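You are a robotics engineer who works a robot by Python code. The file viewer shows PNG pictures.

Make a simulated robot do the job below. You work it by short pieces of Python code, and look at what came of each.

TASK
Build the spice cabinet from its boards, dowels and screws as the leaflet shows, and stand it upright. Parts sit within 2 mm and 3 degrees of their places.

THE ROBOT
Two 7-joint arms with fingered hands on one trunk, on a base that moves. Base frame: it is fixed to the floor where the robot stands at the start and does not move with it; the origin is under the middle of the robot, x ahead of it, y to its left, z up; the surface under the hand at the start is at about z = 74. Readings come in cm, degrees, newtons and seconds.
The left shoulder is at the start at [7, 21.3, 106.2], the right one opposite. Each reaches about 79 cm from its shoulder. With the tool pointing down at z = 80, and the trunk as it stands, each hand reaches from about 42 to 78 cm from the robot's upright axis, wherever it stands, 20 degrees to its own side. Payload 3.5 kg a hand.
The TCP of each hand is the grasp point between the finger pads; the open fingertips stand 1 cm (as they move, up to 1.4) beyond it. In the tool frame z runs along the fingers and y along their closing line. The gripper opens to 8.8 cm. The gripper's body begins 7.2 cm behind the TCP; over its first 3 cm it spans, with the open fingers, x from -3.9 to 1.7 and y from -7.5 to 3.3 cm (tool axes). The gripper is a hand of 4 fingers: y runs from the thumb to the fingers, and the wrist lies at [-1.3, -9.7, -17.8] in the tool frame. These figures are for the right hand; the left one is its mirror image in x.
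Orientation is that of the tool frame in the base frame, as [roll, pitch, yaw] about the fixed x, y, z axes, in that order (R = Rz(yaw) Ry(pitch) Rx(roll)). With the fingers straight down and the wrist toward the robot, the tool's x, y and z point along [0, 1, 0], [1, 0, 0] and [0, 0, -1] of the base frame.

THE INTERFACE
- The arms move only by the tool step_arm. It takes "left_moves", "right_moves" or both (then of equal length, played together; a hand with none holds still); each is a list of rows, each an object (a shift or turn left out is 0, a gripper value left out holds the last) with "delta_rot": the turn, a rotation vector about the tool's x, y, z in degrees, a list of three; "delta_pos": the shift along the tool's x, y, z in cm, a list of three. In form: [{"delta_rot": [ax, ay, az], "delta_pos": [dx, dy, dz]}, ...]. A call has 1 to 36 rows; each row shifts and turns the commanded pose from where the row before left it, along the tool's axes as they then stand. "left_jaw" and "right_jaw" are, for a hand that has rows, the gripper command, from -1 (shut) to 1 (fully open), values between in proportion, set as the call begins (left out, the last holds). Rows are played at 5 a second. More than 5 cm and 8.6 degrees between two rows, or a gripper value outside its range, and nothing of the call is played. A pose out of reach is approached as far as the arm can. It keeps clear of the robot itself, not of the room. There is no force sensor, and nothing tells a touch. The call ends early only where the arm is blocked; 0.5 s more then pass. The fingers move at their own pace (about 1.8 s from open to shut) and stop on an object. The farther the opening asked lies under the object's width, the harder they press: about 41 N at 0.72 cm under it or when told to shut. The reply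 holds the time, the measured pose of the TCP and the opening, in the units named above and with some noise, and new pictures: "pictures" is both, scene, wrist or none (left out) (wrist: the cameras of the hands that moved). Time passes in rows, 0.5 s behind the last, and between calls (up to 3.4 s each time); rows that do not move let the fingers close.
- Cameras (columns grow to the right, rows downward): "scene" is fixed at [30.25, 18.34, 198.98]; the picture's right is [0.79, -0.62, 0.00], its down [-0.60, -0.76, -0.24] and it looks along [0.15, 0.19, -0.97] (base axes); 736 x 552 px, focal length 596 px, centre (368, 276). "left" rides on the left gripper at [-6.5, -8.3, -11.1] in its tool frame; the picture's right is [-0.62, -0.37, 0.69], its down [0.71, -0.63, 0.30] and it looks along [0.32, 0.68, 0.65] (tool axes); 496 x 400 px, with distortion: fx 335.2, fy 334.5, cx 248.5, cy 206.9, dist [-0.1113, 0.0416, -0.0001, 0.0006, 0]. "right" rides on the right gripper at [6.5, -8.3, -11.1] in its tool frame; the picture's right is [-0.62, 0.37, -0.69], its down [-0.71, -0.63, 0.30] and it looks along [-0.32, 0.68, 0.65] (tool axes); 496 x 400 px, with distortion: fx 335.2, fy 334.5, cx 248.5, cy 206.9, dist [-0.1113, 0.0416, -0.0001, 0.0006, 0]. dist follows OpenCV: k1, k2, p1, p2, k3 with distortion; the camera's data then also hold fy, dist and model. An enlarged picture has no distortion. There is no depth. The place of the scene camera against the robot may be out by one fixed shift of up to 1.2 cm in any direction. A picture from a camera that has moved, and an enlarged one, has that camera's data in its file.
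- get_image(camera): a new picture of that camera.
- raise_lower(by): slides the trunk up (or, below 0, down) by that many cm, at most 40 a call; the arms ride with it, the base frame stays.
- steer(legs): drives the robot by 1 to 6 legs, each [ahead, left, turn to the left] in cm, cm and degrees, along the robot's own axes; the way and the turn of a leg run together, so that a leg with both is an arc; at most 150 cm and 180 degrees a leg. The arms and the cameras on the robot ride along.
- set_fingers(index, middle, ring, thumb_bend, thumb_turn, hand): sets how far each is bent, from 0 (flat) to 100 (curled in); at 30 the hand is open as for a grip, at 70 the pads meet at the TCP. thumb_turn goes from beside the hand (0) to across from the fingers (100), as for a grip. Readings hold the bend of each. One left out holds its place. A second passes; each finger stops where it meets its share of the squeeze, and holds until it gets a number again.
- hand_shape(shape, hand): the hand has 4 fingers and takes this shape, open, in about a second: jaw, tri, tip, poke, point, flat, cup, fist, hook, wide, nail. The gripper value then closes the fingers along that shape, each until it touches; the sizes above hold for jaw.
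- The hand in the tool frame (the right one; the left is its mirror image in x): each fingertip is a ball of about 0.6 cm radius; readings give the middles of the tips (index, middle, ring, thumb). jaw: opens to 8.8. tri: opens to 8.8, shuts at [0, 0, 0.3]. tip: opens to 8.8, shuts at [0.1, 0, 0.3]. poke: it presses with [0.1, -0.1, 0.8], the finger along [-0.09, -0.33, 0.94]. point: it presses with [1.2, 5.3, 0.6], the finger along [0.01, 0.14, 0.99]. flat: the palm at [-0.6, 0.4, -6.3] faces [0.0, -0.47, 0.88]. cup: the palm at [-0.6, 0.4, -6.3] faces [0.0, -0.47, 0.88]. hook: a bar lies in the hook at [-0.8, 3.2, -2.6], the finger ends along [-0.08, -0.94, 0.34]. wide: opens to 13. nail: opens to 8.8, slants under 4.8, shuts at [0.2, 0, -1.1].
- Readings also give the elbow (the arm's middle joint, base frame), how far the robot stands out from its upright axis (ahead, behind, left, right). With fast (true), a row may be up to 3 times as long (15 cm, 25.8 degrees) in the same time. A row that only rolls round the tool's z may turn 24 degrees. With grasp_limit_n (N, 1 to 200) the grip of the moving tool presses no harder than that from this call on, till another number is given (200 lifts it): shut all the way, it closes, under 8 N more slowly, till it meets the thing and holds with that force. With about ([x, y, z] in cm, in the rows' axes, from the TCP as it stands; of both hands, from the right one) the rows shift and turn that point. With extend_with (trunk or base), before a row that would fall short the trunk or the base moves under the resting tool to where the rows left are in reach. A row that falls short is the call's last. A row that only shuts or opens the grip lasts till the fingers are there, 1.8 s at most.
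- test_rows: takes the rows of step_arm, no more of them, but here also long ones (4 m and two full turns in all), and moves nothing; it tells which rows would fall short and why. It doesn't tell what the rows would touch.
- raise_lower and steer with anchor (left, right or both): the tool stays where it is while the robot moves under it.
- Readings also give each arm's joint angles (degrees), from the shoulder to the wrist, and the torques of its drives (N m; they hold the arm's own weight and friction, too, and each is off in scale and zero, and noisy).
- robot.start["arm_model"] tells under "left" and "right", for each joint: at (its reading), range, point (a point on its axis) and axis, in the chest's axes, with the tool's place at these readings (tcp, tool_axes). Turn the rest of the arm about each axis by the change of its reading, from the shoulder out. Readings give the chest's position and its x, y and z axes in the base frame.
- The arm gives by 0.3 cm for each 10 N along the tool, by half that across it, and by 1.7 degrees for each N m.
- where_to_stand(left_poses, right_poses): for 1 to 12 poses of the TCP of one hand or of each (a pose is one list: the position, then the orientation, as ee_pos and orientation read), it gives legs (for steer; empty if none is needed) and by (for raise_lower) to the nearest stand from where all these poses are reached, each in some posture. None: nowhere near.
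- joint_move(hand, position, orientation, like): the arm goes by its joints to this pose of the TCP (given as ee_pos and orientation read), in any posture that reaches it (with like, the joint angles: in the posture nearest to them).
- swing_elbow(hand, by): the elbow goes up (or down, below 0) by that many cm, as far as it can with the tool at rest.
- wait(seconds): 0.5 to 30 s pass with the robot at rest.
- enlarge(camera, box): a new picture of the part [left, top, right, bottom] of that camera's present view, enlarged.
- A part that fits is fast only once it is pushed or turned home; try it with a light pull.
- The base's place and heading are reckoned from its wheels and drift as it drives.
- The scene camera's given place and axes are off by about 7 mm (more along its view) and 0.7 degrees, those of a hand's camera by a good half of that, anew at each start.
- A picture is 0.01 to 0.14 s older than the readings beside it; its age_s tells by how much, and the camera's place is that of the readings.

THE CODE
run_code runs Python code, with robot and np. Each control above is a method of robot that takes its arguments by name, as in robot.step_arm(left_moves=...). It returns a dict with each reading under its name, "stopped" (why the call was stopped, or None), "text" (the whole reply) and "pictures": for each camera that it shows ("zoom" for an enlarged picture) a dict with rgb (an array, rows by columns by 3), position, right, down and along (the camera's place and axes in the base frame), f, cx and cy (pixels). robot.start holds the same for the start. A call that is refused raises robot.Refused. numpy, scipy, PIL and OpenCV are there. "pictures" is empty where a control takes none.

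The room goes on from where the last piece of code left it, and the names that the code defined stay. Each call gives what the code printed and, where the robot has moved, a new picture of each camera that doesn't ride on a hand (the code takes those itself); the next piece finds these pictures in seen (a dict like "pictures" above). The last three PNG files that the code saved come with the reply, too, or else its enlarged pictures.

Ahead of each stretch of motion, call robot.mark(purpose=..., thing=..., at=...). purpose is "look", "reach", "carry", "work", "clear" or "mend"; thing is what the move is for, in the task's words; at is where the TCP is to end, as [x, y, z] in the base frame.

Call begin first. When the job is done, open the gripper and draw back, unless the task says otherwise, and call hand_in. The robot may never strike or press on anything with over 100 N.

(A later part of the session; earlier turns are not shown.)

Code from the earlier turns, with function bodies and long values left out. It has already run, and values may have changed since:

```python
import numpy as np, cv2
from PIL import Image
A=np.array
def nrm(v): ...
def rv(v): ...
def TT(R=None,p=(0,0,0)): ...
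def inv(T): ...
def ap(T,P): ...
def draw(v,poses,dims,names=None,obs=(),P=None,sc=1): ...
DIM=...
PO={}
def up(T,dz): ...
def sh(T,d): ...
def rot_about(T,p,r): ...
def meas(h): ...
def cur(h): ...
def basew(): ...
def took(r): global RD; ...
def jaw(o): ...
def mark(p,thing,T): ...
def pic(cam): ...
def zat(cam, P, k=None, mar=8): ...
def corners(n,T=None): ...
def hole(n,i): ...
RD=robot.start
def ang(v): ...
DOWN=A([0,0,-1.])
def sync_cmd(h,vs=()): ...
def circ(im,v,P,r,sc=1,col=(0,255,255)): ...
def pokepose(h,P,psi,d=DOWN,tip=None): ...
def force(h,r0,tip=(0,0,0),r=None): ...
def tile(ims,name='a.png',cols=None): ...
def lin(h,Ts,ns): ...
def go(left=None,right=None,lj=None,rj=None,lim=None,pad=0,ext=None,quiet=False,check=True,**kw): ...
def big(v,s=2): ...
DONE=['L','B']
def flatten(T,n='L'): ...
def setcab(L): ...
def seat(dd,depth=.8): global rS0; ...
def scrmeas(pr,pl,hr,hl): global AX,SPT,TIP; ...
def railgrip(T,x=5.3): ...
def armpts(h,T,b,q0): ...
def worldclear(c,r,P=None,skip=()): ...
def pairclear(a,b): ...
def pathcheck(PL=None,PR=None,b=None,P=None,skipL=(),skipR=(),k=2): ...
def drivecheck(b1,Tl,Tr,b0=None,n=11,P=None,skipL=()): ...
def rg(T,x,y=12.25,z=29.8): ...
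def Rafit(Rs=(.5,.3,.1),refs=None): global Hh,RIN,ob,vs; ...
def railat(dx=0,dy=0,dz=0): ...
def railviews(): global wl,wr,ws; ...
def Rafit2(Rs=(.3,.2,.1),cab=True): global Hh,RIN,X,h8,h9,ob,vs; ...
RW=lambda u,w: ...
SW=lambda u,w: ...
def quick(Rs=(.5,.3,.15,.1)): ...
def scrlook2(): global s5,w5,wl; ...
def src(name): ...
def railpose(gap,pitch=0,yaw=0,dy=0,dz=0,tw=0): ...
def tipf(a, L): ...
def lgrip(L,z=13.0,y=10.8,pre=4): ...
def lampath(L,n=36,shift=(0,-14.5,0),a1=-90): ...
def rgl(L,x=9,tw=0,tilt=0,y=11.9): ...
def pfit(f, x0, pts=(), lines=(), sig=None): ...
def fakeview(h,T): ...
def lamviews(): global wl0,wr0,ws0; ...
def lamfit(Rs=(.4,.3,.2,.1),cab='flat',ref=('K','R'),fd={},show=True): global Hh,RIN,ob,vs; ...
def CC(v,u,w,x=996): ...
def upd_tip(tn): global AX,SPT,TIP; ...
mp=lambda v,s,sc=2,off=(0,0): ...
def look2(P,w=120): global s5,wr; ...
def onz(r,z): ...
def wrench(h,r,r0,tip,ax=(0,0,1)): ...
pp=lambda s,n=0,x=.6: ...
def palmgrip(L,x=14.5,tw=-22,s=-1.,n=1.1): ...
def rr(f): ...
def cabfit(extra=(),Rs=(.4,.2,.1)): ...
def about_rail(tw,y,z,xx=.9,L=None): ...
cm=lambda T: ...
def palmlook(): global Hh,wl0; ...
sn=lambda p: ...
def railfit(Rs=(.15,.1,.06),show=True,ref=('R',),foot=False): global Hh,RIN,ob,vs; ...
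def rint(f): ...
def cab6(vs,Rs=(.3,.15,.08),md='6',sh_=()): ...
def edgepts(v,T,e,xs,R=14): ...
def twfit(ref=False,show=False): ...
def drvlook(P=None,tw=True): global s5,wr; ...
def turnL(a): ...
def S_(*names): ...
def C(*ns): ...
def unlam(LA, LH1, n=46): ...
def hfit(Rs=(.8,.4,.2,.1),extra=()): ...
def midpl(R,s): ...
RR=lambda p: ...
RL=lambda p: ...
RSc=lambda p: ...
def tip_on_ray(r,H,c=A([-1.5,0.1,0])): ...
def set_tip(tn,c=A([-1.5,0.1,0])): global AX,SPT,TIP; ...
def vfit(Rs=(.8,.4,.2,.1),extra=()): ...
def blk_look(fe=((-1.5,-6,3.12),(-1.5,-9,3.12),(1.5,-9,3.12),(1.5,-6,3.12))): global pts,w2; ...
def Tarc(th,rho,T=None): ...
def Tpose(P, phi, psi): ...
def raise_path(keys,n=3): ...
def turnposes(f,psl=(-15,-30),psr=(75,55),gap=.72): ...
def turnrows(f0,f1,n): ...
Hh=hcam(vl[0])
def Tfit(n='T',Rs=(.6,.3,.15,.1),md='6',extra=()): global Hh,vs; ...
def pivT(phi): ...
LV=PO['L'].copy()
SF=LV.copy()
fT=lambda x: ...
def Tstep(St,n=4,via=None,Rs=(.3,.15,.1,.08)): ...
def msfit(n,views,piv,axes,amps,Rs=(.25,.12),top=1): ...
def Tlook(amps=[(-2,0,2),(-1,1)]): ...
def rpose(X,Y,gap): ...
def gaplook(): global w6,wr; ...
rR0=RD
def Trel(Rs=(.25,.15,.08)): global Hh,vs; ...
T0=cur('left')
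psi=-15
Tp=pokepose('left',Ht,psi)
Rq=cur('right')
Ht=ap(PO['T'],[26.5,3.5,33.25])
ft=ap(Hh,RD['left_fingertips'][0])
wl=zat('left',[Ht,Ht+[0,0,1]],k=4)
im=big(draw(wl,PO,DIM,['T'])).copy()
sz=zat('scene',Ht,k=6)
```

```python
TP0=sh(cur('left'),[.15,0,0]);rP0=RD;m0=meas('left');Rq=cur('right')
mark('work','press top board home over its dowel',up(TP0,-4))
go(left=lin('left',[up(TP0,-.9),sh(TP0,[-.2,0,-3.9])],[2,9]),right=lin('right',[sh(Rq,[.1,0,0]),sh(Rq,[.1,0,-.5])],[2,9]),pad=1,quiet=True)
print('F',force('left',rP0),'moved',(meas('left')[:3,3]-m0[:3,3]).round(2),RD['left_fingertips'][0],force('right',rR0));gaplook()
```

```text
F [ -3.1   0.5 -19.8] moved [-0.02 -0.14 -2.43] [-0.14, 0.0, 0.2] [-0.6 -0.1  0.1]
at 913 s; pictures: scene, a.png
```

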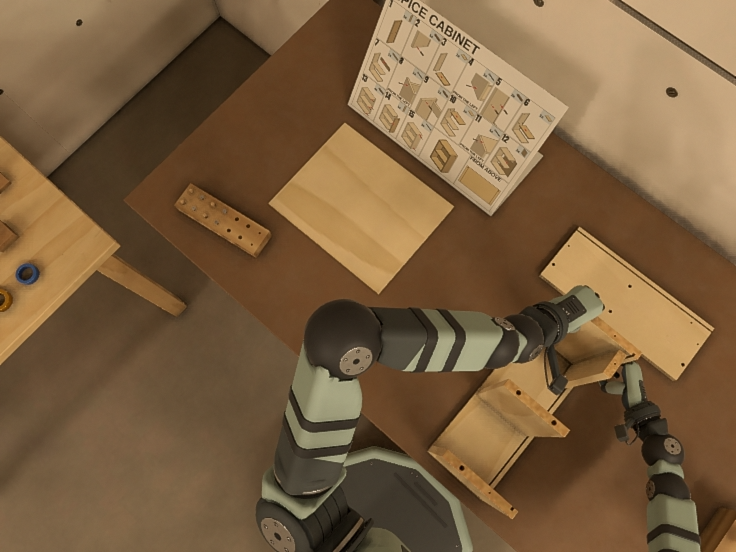

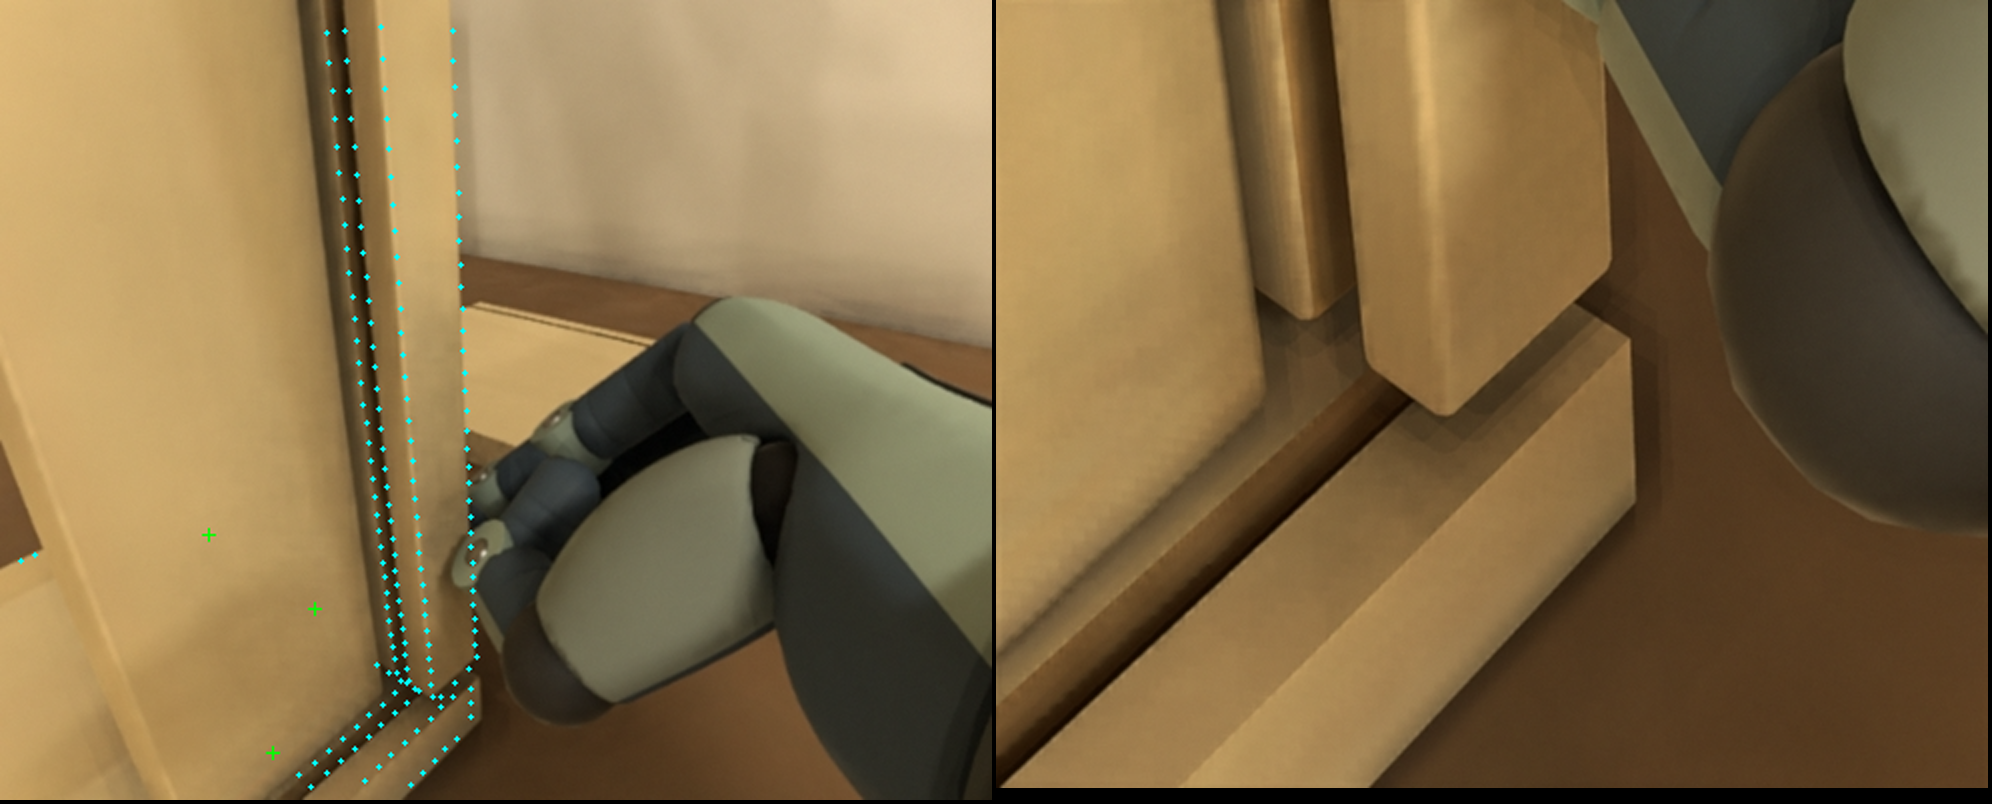

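```python
go(left=lin('left',[sh(TP0,[.15,0,-4.2]),sh(TP0,[.1,0,-5.2])],[2,4]),pad=1,quiet=True)
print('F',force('left',rP0),'moved',(meas('left')[:3,3]-m0[:3,3]).round(2),RD['left_fingertips'][0],force('right',rR0));gaplook()
wl=zat('left',[Ht,Ht+[0,0,1]],k=4);tile([big(wl)],'b.png')
```

```text
F [  0.5  -0.7 -30.5] moved [ 0.28 -0.26 -2.92] [-0.21, 0.06, 0.19] [-0.2 -0.4  0.1]
at 915 s; pictures: scene, a.png, b.png
```

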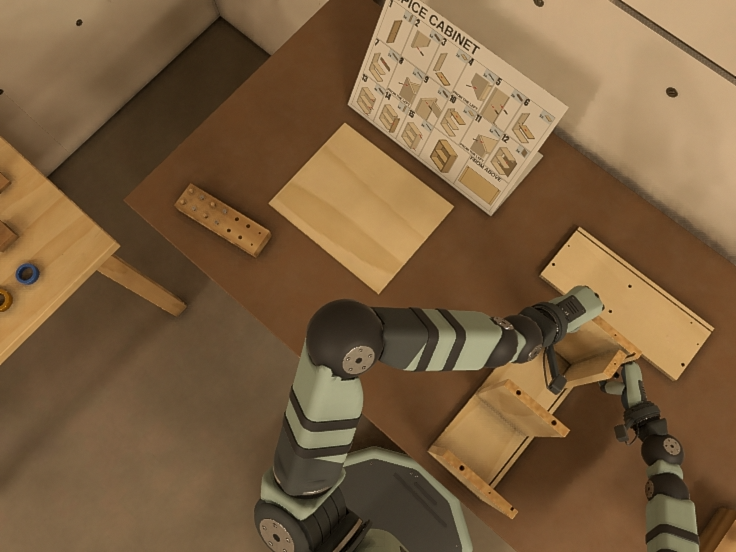

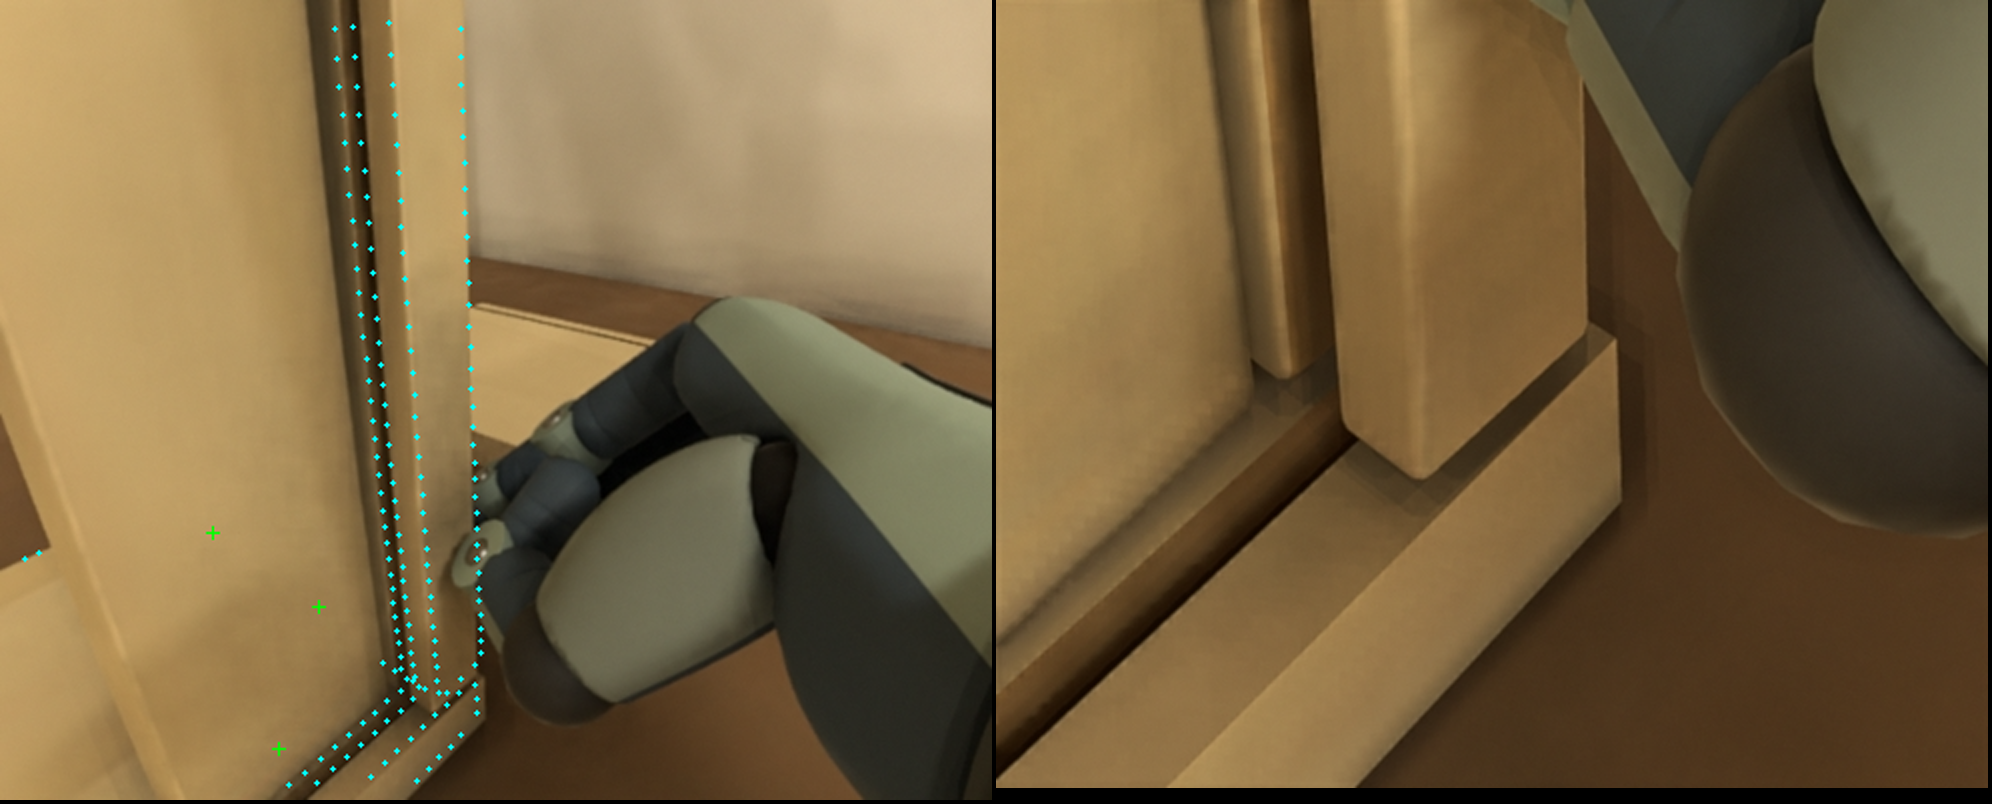

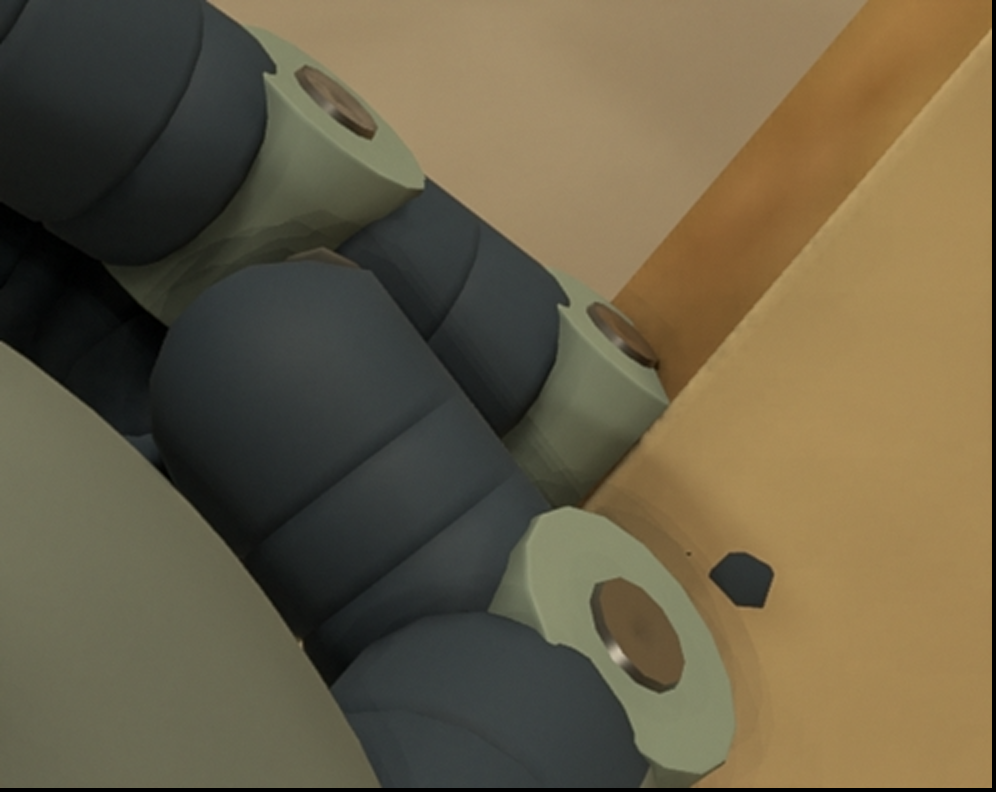

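```python
T0=cur('left');ftp=ap(meas('left'),RD['left_fingertips'][0])
T1=rot_about(T0,ftp,[0,0,6])
go(left=lin('left',[T1],[5]),right=lin('right',[sh(cur('right'),[-.05,0,0])],[5]),quiet=True)
print('F',force('left',rP0),'moved',(meas('left')[:3,3]-m0[:3,3]).round(2),RD['left_fingertips'][0],force('right',rR0));gaplook()
```

```text
F [ -4.8   1.3 -27.6] moved [ 0.34 -0.39 -3.08] [-0.29, -0.41, 0.08] [-0.  -0.3  0.2]
at 918 s; pictures: scene, a.png
```

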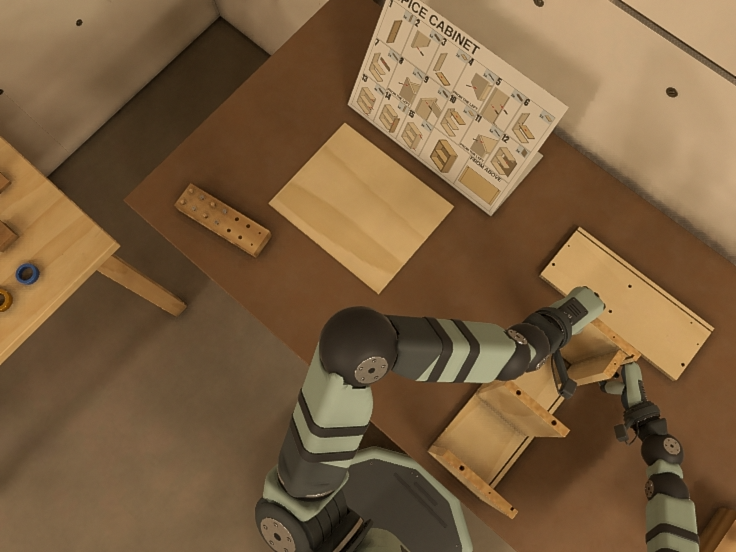

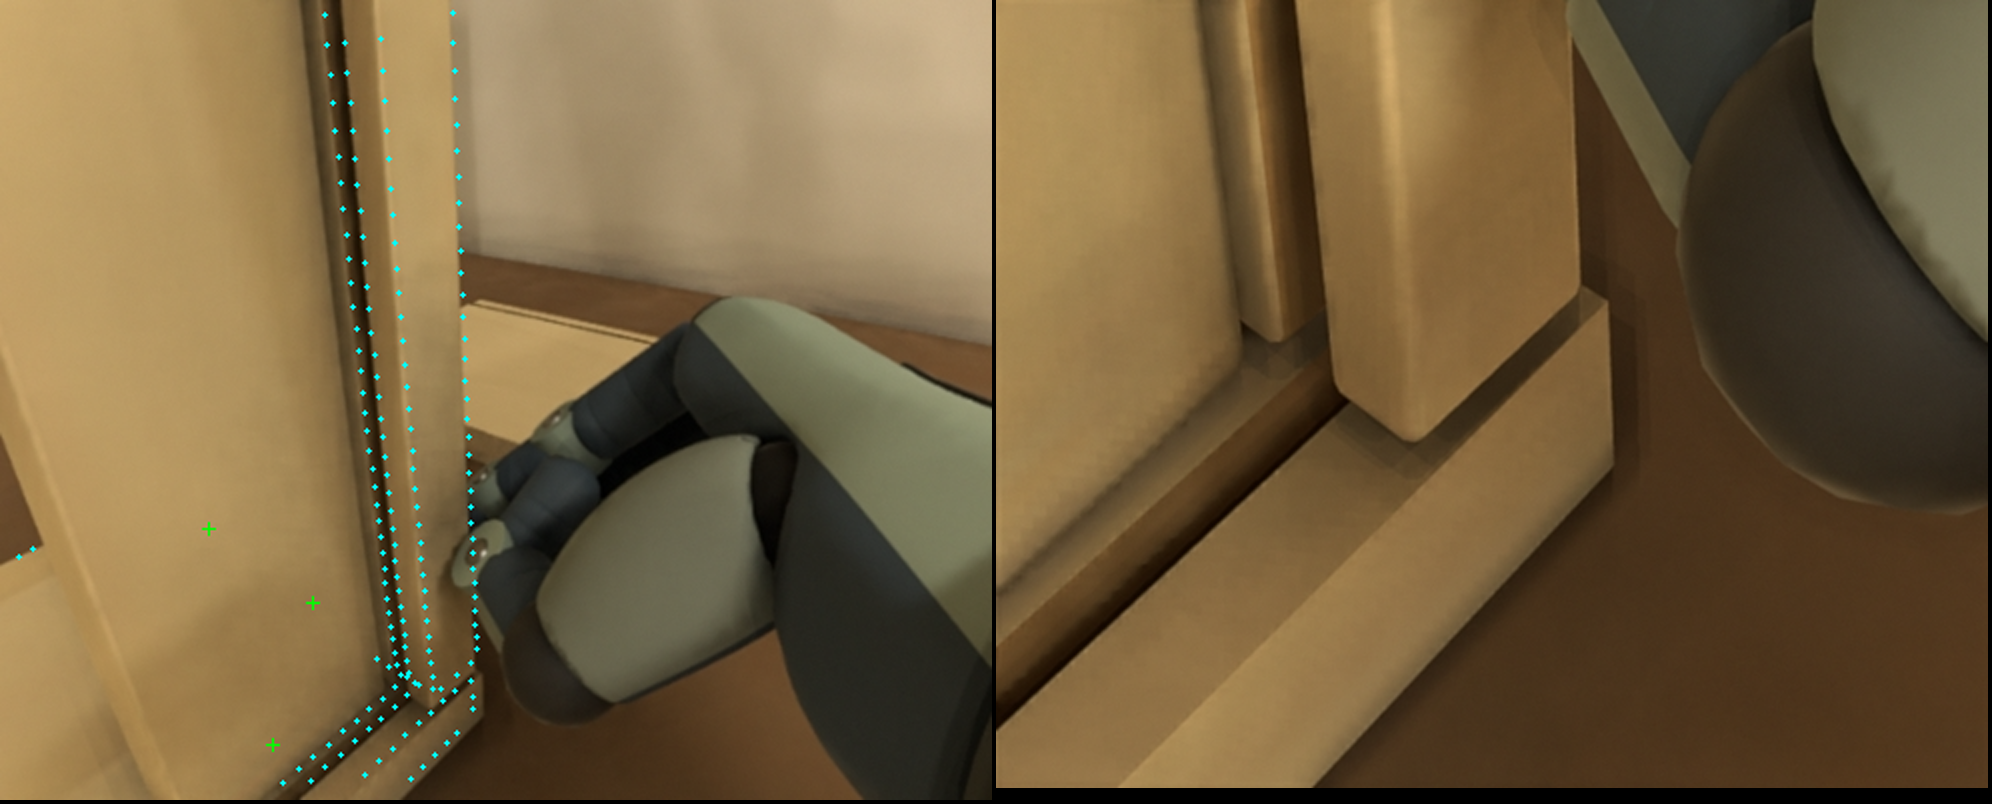

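```python
wl0=zat('left',[Ht,Ht+[0,0,1]],k=3)
T0=cur('left');mark('clear','top board',up(TP0,1))
go(left=lin('left',[sh(T0,[.1,-.2,2.2]),sh(T0,[0,-.2,6.2])],[3,5]))
print('F',force('left',rP0),RD['left_fingertips'][0],force('right',rR0));gaplook()
wl=zat('left',[Ht,Ht+[0,0,1]],k=3);tile([big(wl0),big(wl)],'b.png')
```

```text
left t 920 p [ 70.4   -1.76 103.06] dp [-0.27  0.22 -0.75] dr [ 0.44  0.36 -0.55] open 0.0 q [145, 20, 37, 108, 29, 14, -11] elb [ 37.  20. 132.]
F [ 4.1  1.8 14.5] [-0.17, -0.1, 0.19] [-5.6 -0.2 -1.5]
at 920 s; pictures: scene, a.png, b.png
```

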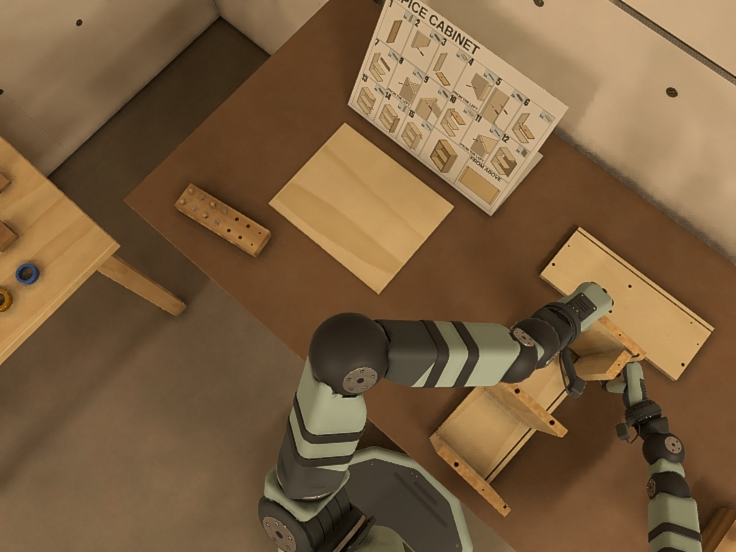

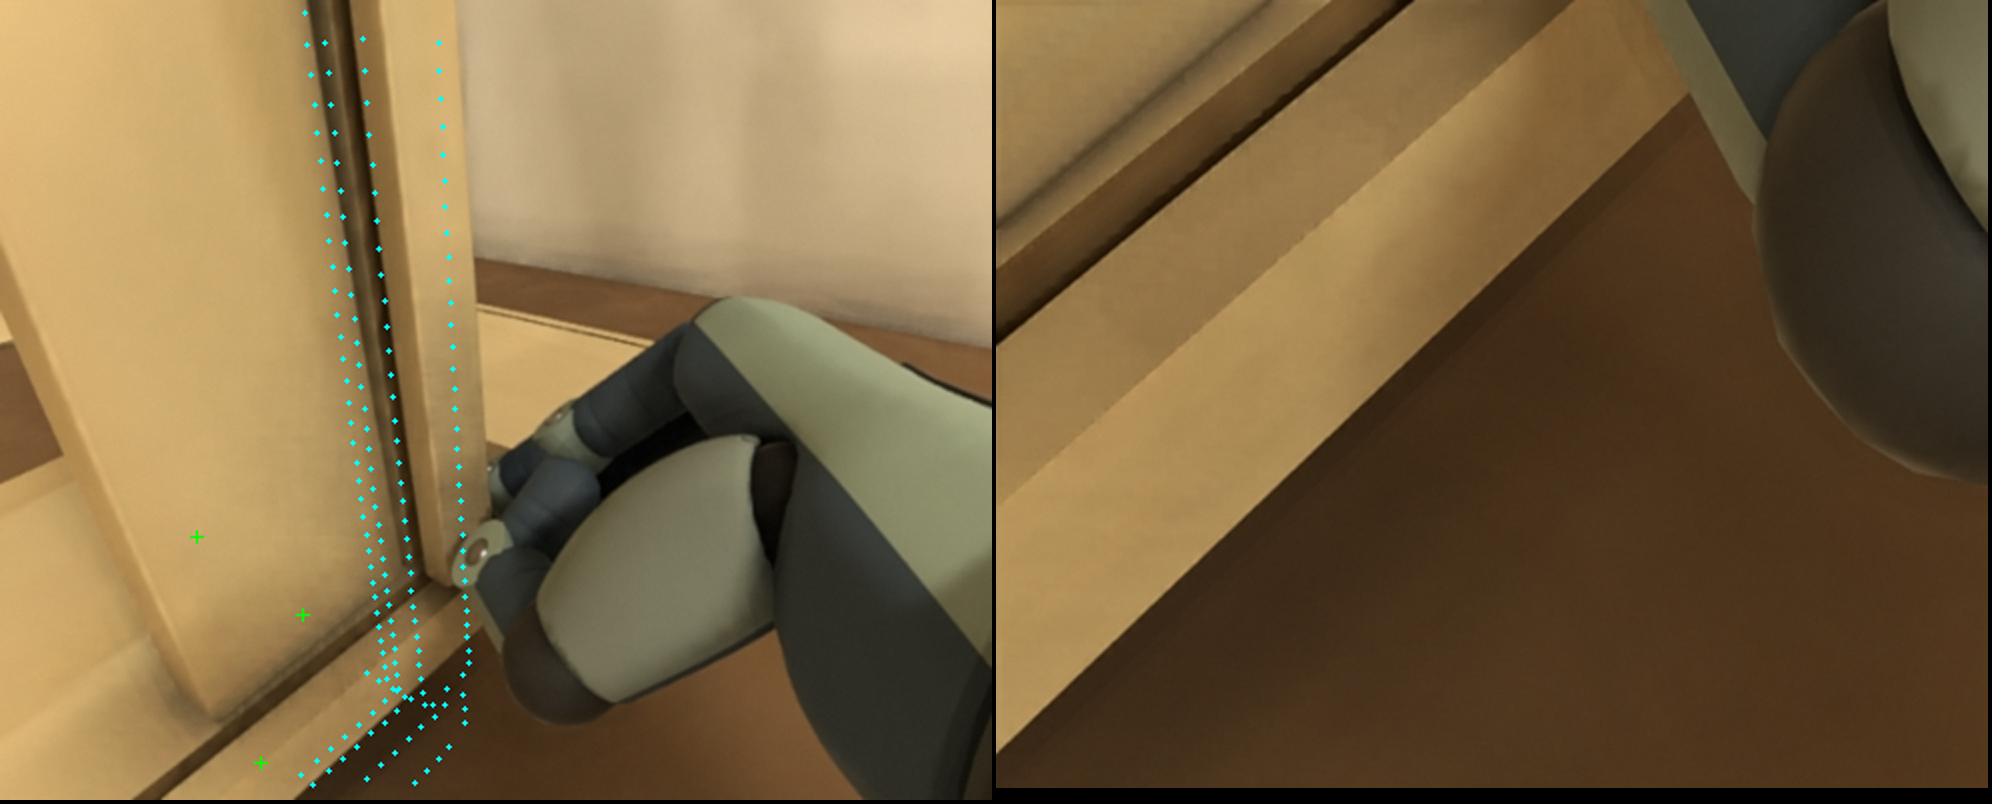

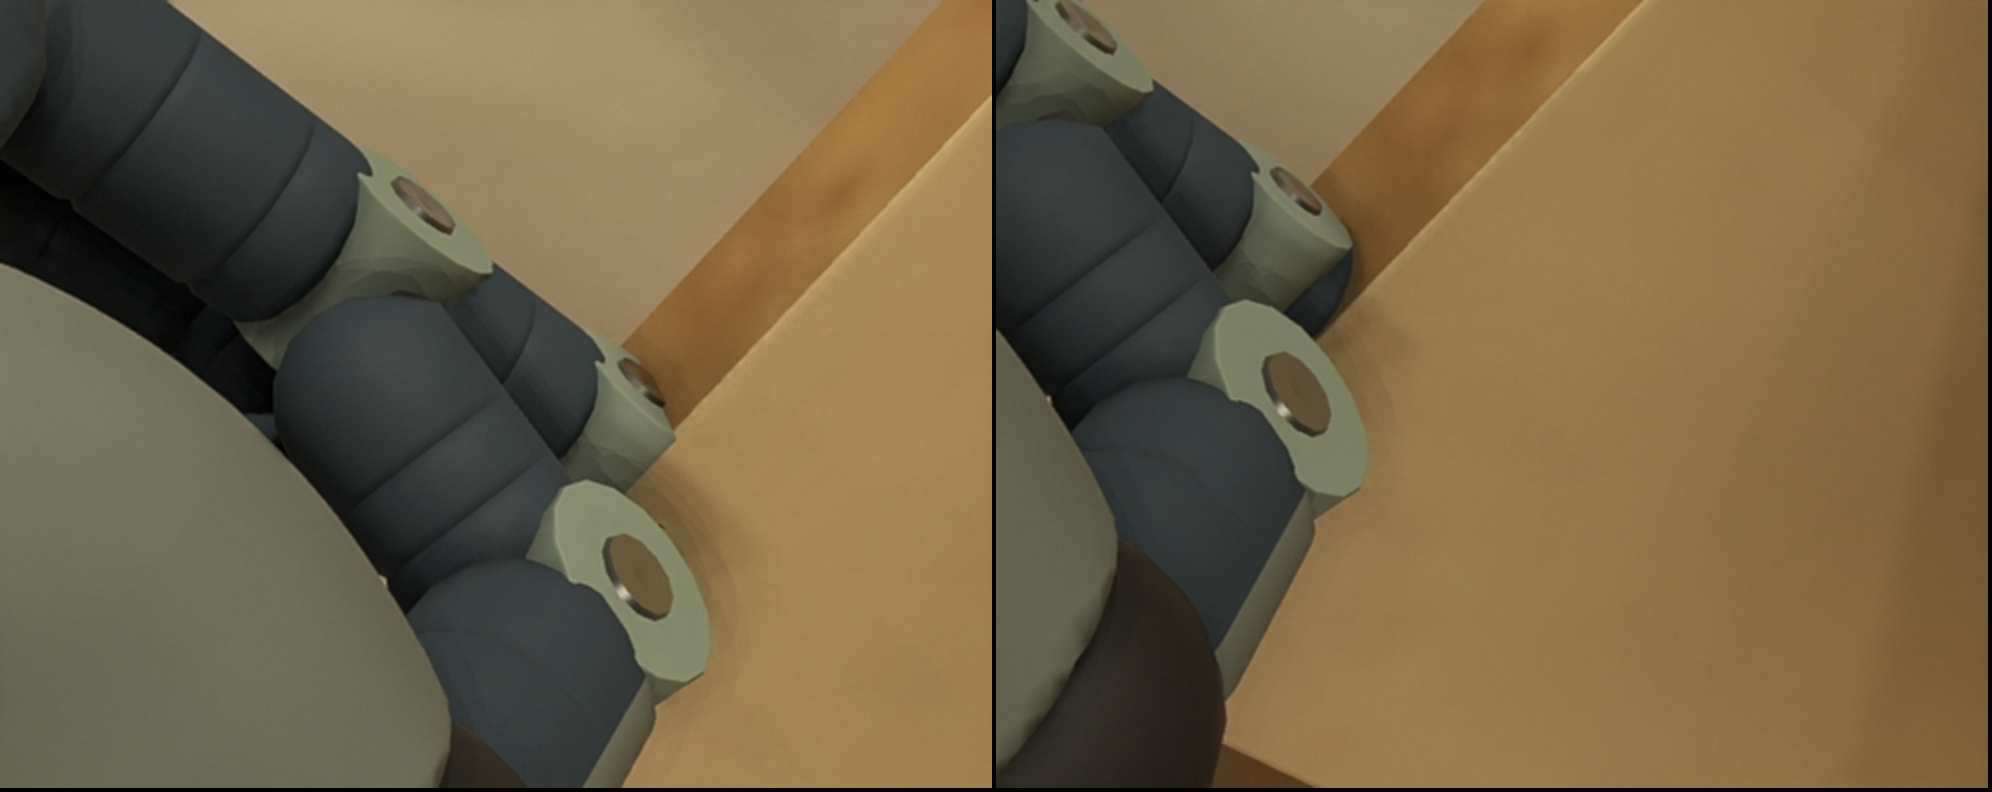

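```python
T0=cur('left');mark('mend','set the frame back down (fingertip stuck in the top board)',up(T0,-3))
go(left=lin('left',[sh(T0,[-.1,.1,-2.0]),sh(T0,[-.15,.15,-3.1])],[6,5]),right=lin('right',[sh(cur('right'),[.9,0,0])],[11]))
print('F',force('left',rP0),RD['left_fingertips'][0],force('right',rR0));gaplook()
PO['T']=up(SF,.3);s=hfit(Rs=(1.,.5,.2,.1));LV=PO['L'].copy();SF=LV.copy();PO['T']=rot_about(up(SF,.3),hole('L',1),[0,0,-1.4])
wl=zat('left',[Ht,Ht+[0,0,1]],k=3);tile([draw(s,PO,DIM,DONE+['T'],sc=1.3),big(wl)],'b.png')
```

```text
left t 923 p [ 70.8   -1.63 100.48] dp [ 0.28  0.19 -0.23] dr [-0.05 -0.05  0.2 ] open 0.0 q [142, 19, 36, 109, 27, 18, -11] elb [ 38.  20. 131.]
right t 923 p [ 72.95 -11.67  78.96] dp [ 0.21  0.06 -0.11] dr [ 0.18  0.24 -0.29] open 0.0 q [69, 24, 76, 55, -9, -27, -47] elb [ 41. -41.  99.]
F [-5.1  0.4  7. ] [-0.06, 0.41, 0.41] [-1.1 -0.7  0.4]
cab moved [0.   0.13 0.13 1.61 0.   0.  ] origin [37.48  1.71 73.98]
at 923 s; pictures: scene, a.png, b.png
```

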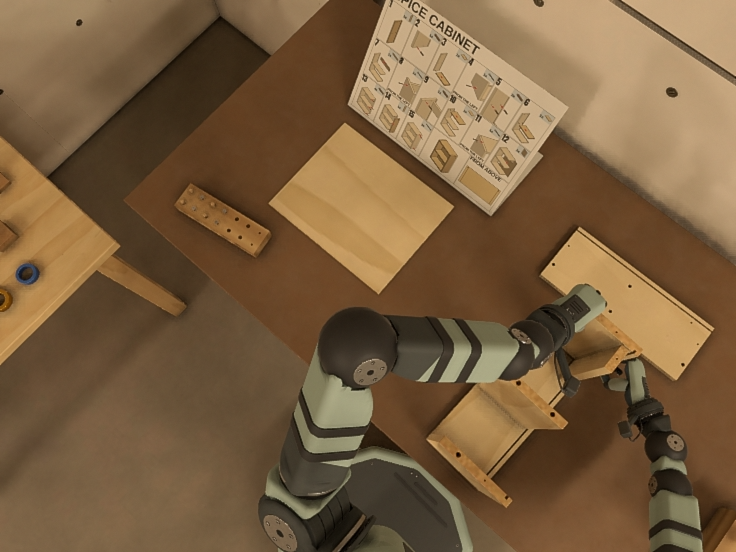

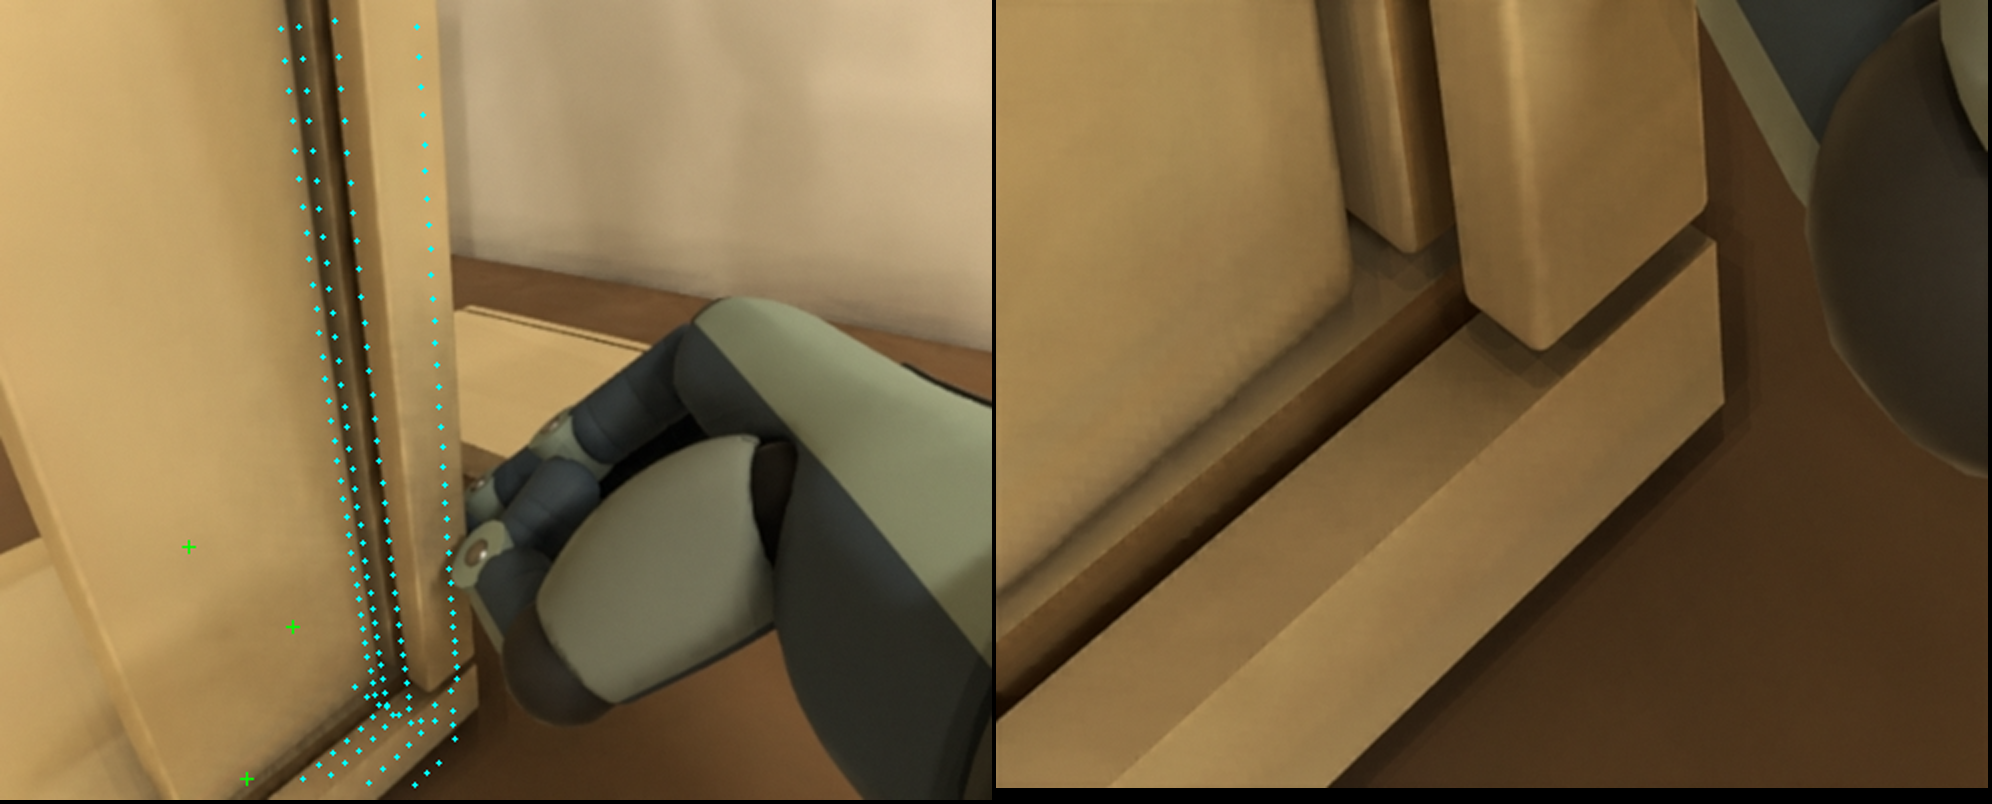

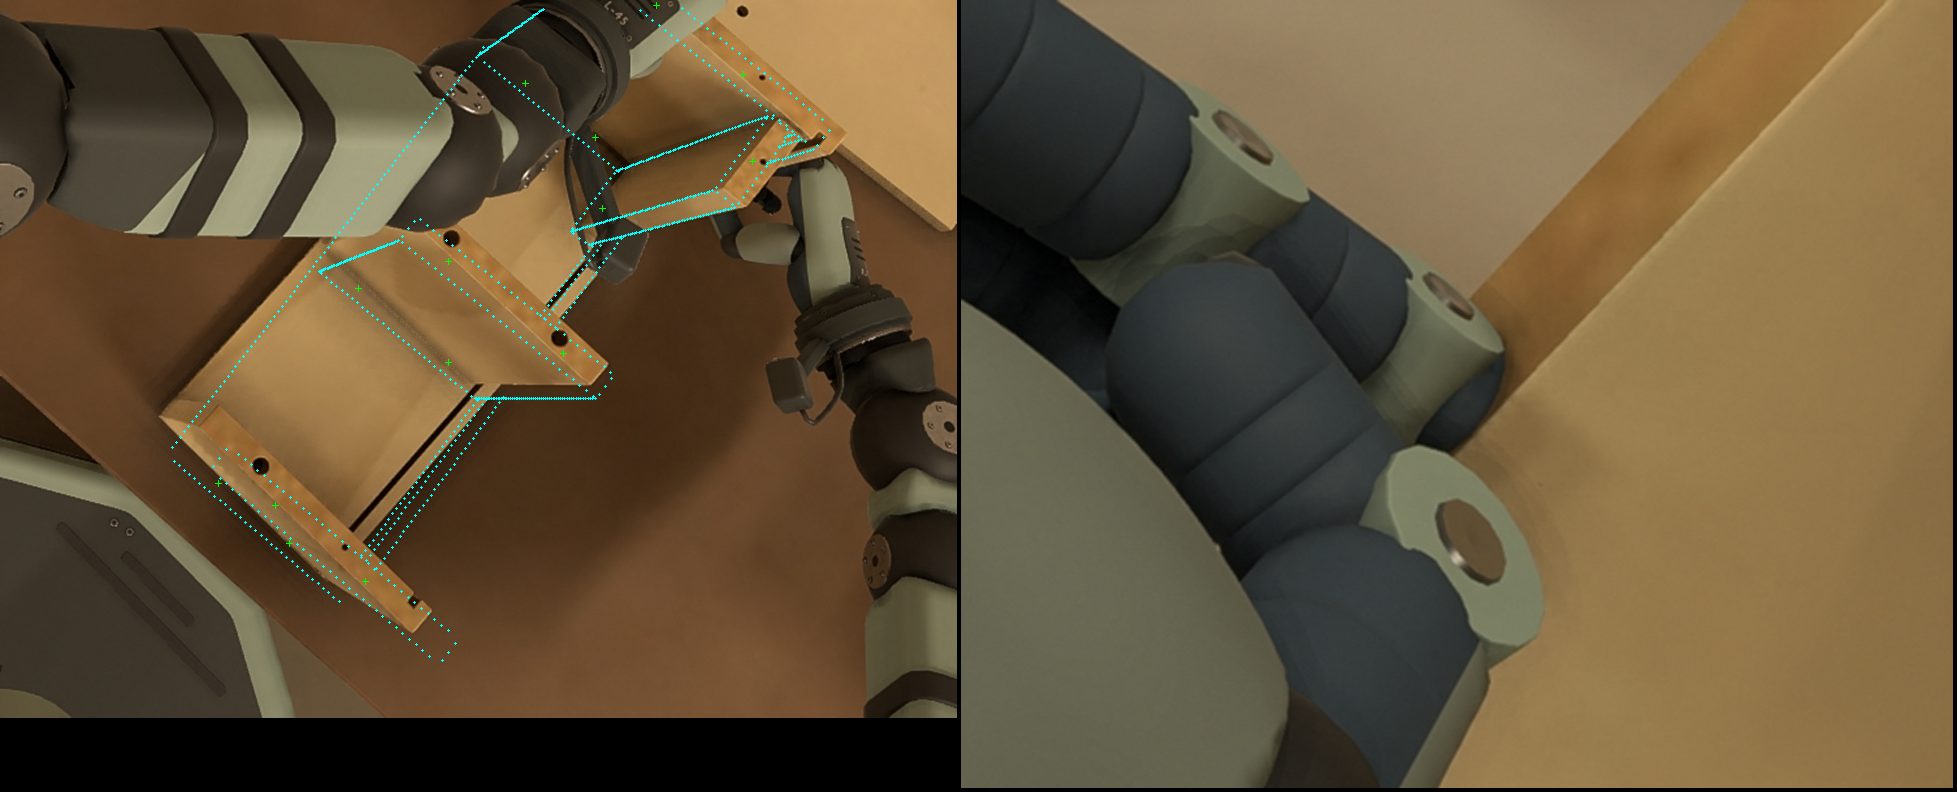

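```python
T0=cur('left')
go(left=lin('left',[sh(T0,[.45,0,-.95])],[4]),right=lin('right',[sh(cur('right'),[.7,-1.5,0])],[4]))
print('F',force('left',rP0),RD['left_fingertips'][0],force('right',rR0))
s=zat('scene',np.vstack([corners(n) for n in DONE+['T']]),mar=15);wr=pic('right')
tile([draw(s,PO,DIM,[],sc=1.5),big(wr)],'a.png')
```

```text
left t 924 p [ 71.26  -1.79 100.21] dp [0.29 0.03 0.45] dr [-0.14 -0.54  0.34] open 0.0 q [140, 19, 36, 108, 27, 19, -11] elb [ 39.  19. 131.]
right t 924 p [ 73.52 -13.14  78.87] dp [ 0.07  0.09 -0.2 ] dr [ 0.18  0.24 -0.29] open 0.0 q [69, 23, 76, 51, -9, -30, -46] elb [ 42. -40.  99.]
F [-4.7  0.6 -2.4] [-0.21, -0.15, 0.22] [-0.7 -0.9  0.2]
picture scaled by 0.9506
at 924 s; pictures: scene, a.png
```

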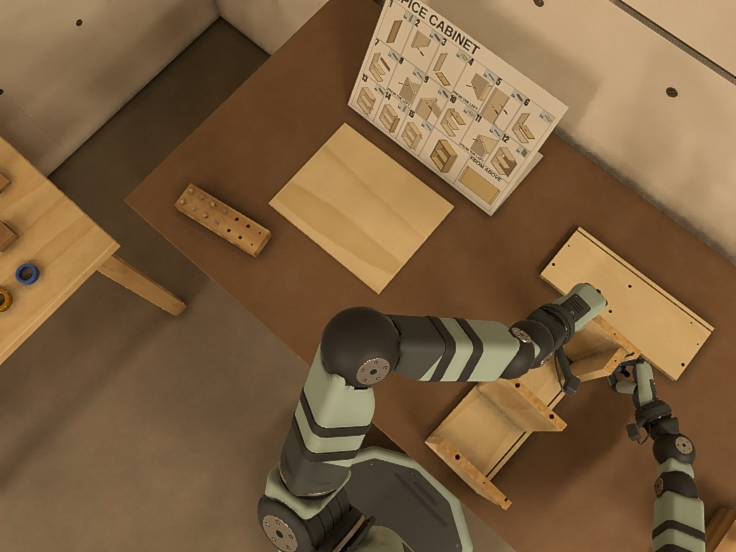

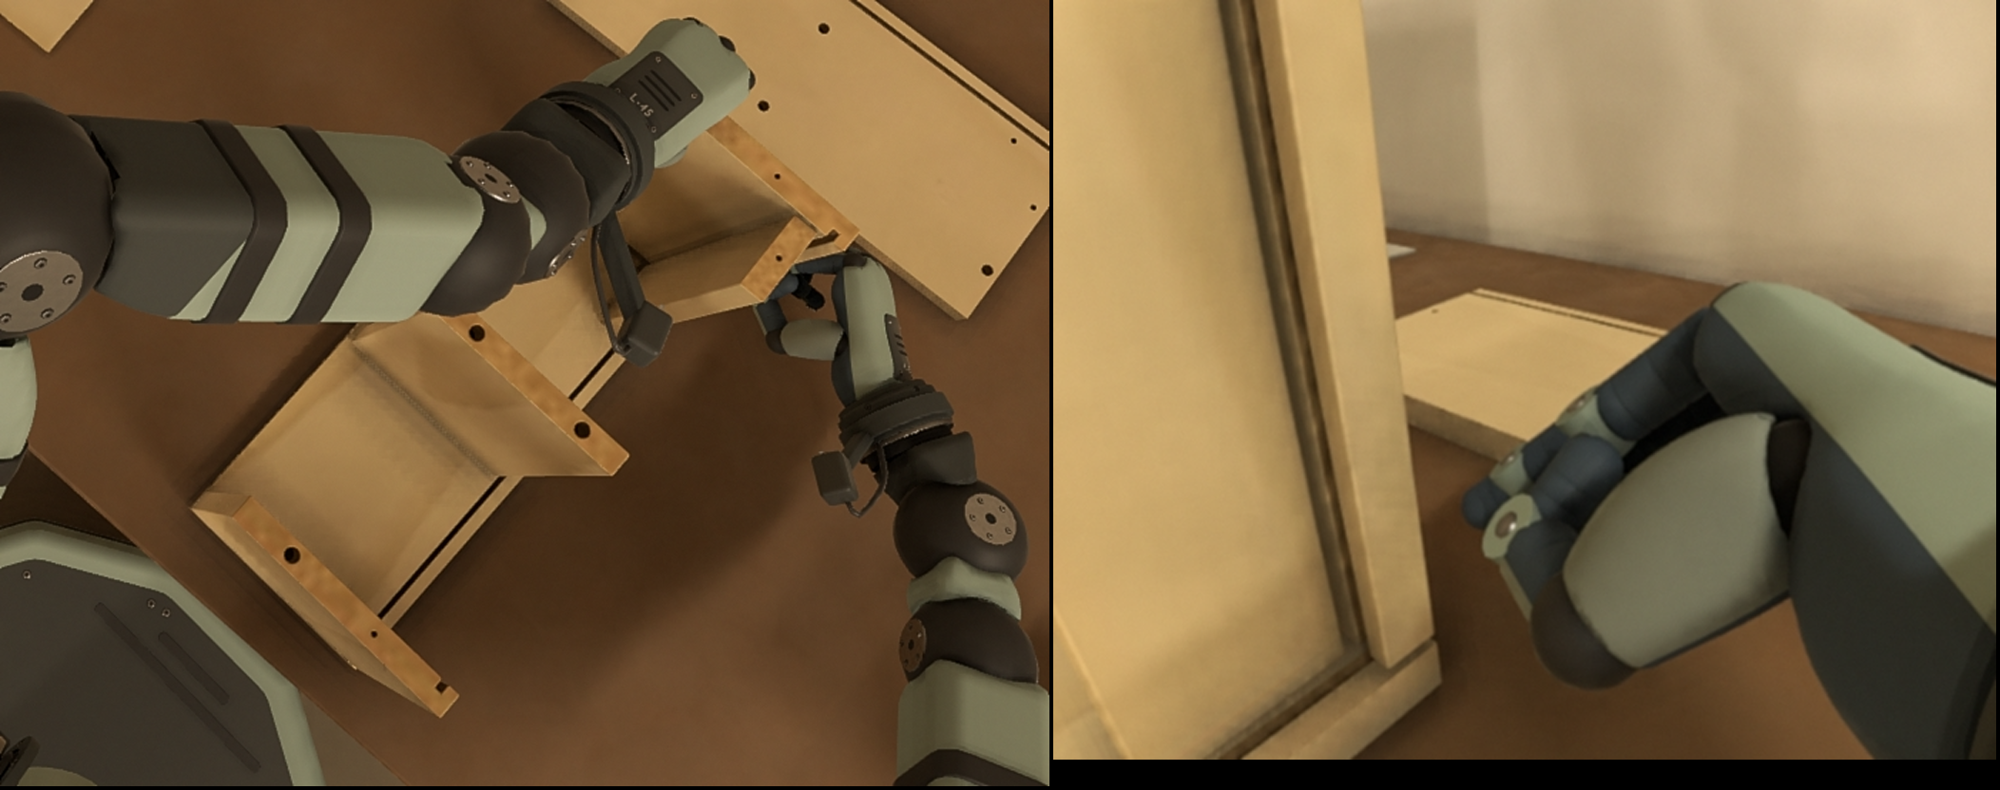

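```python
L0=flatten(PO['L']);sc_=1.5*.9506
f=lambda x:TT(rv([0,0,x[2]])@L0[:3,:3],L0[:3,3]+[x[0],x[1],0])
x,L=pfit(f,A([0,0,0.]),pts=[(s,sc_,(292,555),[26.5,3.5,.75]),(s,sc_,(374,634),[26.5,9,.75]),(s,sc_,(477,333),[26.5,3,15.75]),(s,sc_,(582,430),[26.5,10.1,15.75]),(s,sc_,(779,258),[26.5,11.95,29.8])])
setcab(L);PO['T']=rot_about(up(L,.3),ap(L,[1.5,3.5,33.25]),[0,0,-1]);s=hfit(Rs=(.15,.08));LV=PO['L'].copy();SF=LV.copy();Ph=hole('L',1);print(ang(LV[:3,2]))
print('left tip in cab',ap(inv(LV)@meas('left'),RD['left_fingertips'][0]).round(2))
Pd=ap(LV,[1.5,8.5,22.6]);Yc,Zc=LV[:3,1],LV[:3,2]
best=None
for tl in(20,30,40):
  for ps in(10,30,50):
    fd=nrm(DOWN*np.cos(np.radians(tl))-Yc*np.sin(np.radians(tl)));Tq=pokepose('right',Pd,ang(Zc)+ps,d=fd)
    A2=armpts('right',Tq,basew(),RD['right_joint angles']);A1=armpts('left',cur('left'),basew(),RD['left_joint angles'])
    keep=np.ones(len(A2[1]),bool);keep[6+5]=False;keep[6+6]=False
    print(tl,ps,'mar %.0f'%A2[2],'world %.1f'%worldclear(A2[0][keep],A2[1][keep],skip=('L',)),'pair %.1f'%pairclear(A1,A2))
```

```text
[ 0.89  1.65 -4.13] res 0.06
cab moved [ 0.   -0.05 -0.01 -0.11 -0.   -0.  ] origin [38.36  3.41 73.98]
-3.1691450060556052
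left tip in cab [25.99  3.6  33.04]
20 10 mar 38 world -1.7 pair 16.7
20 30 mar 42 world -0.3 pair 16.5
20 50 mar 51 world 1.1 pair 16.3
30 10 mar 40 world -1.1 pair 17.8
30 30 mar 45 world -0.3 pair 17.6
30 50 mar 50 world 0.9 pair 16.6
40 10 mar 42 world -1.1 pair 19.0
40 30 mar 44 world -0.4 pair 18.1
40 50 mar 43 world -1.8 pair 17.1
at 924 s; pictures: 3075_zoom.png
```

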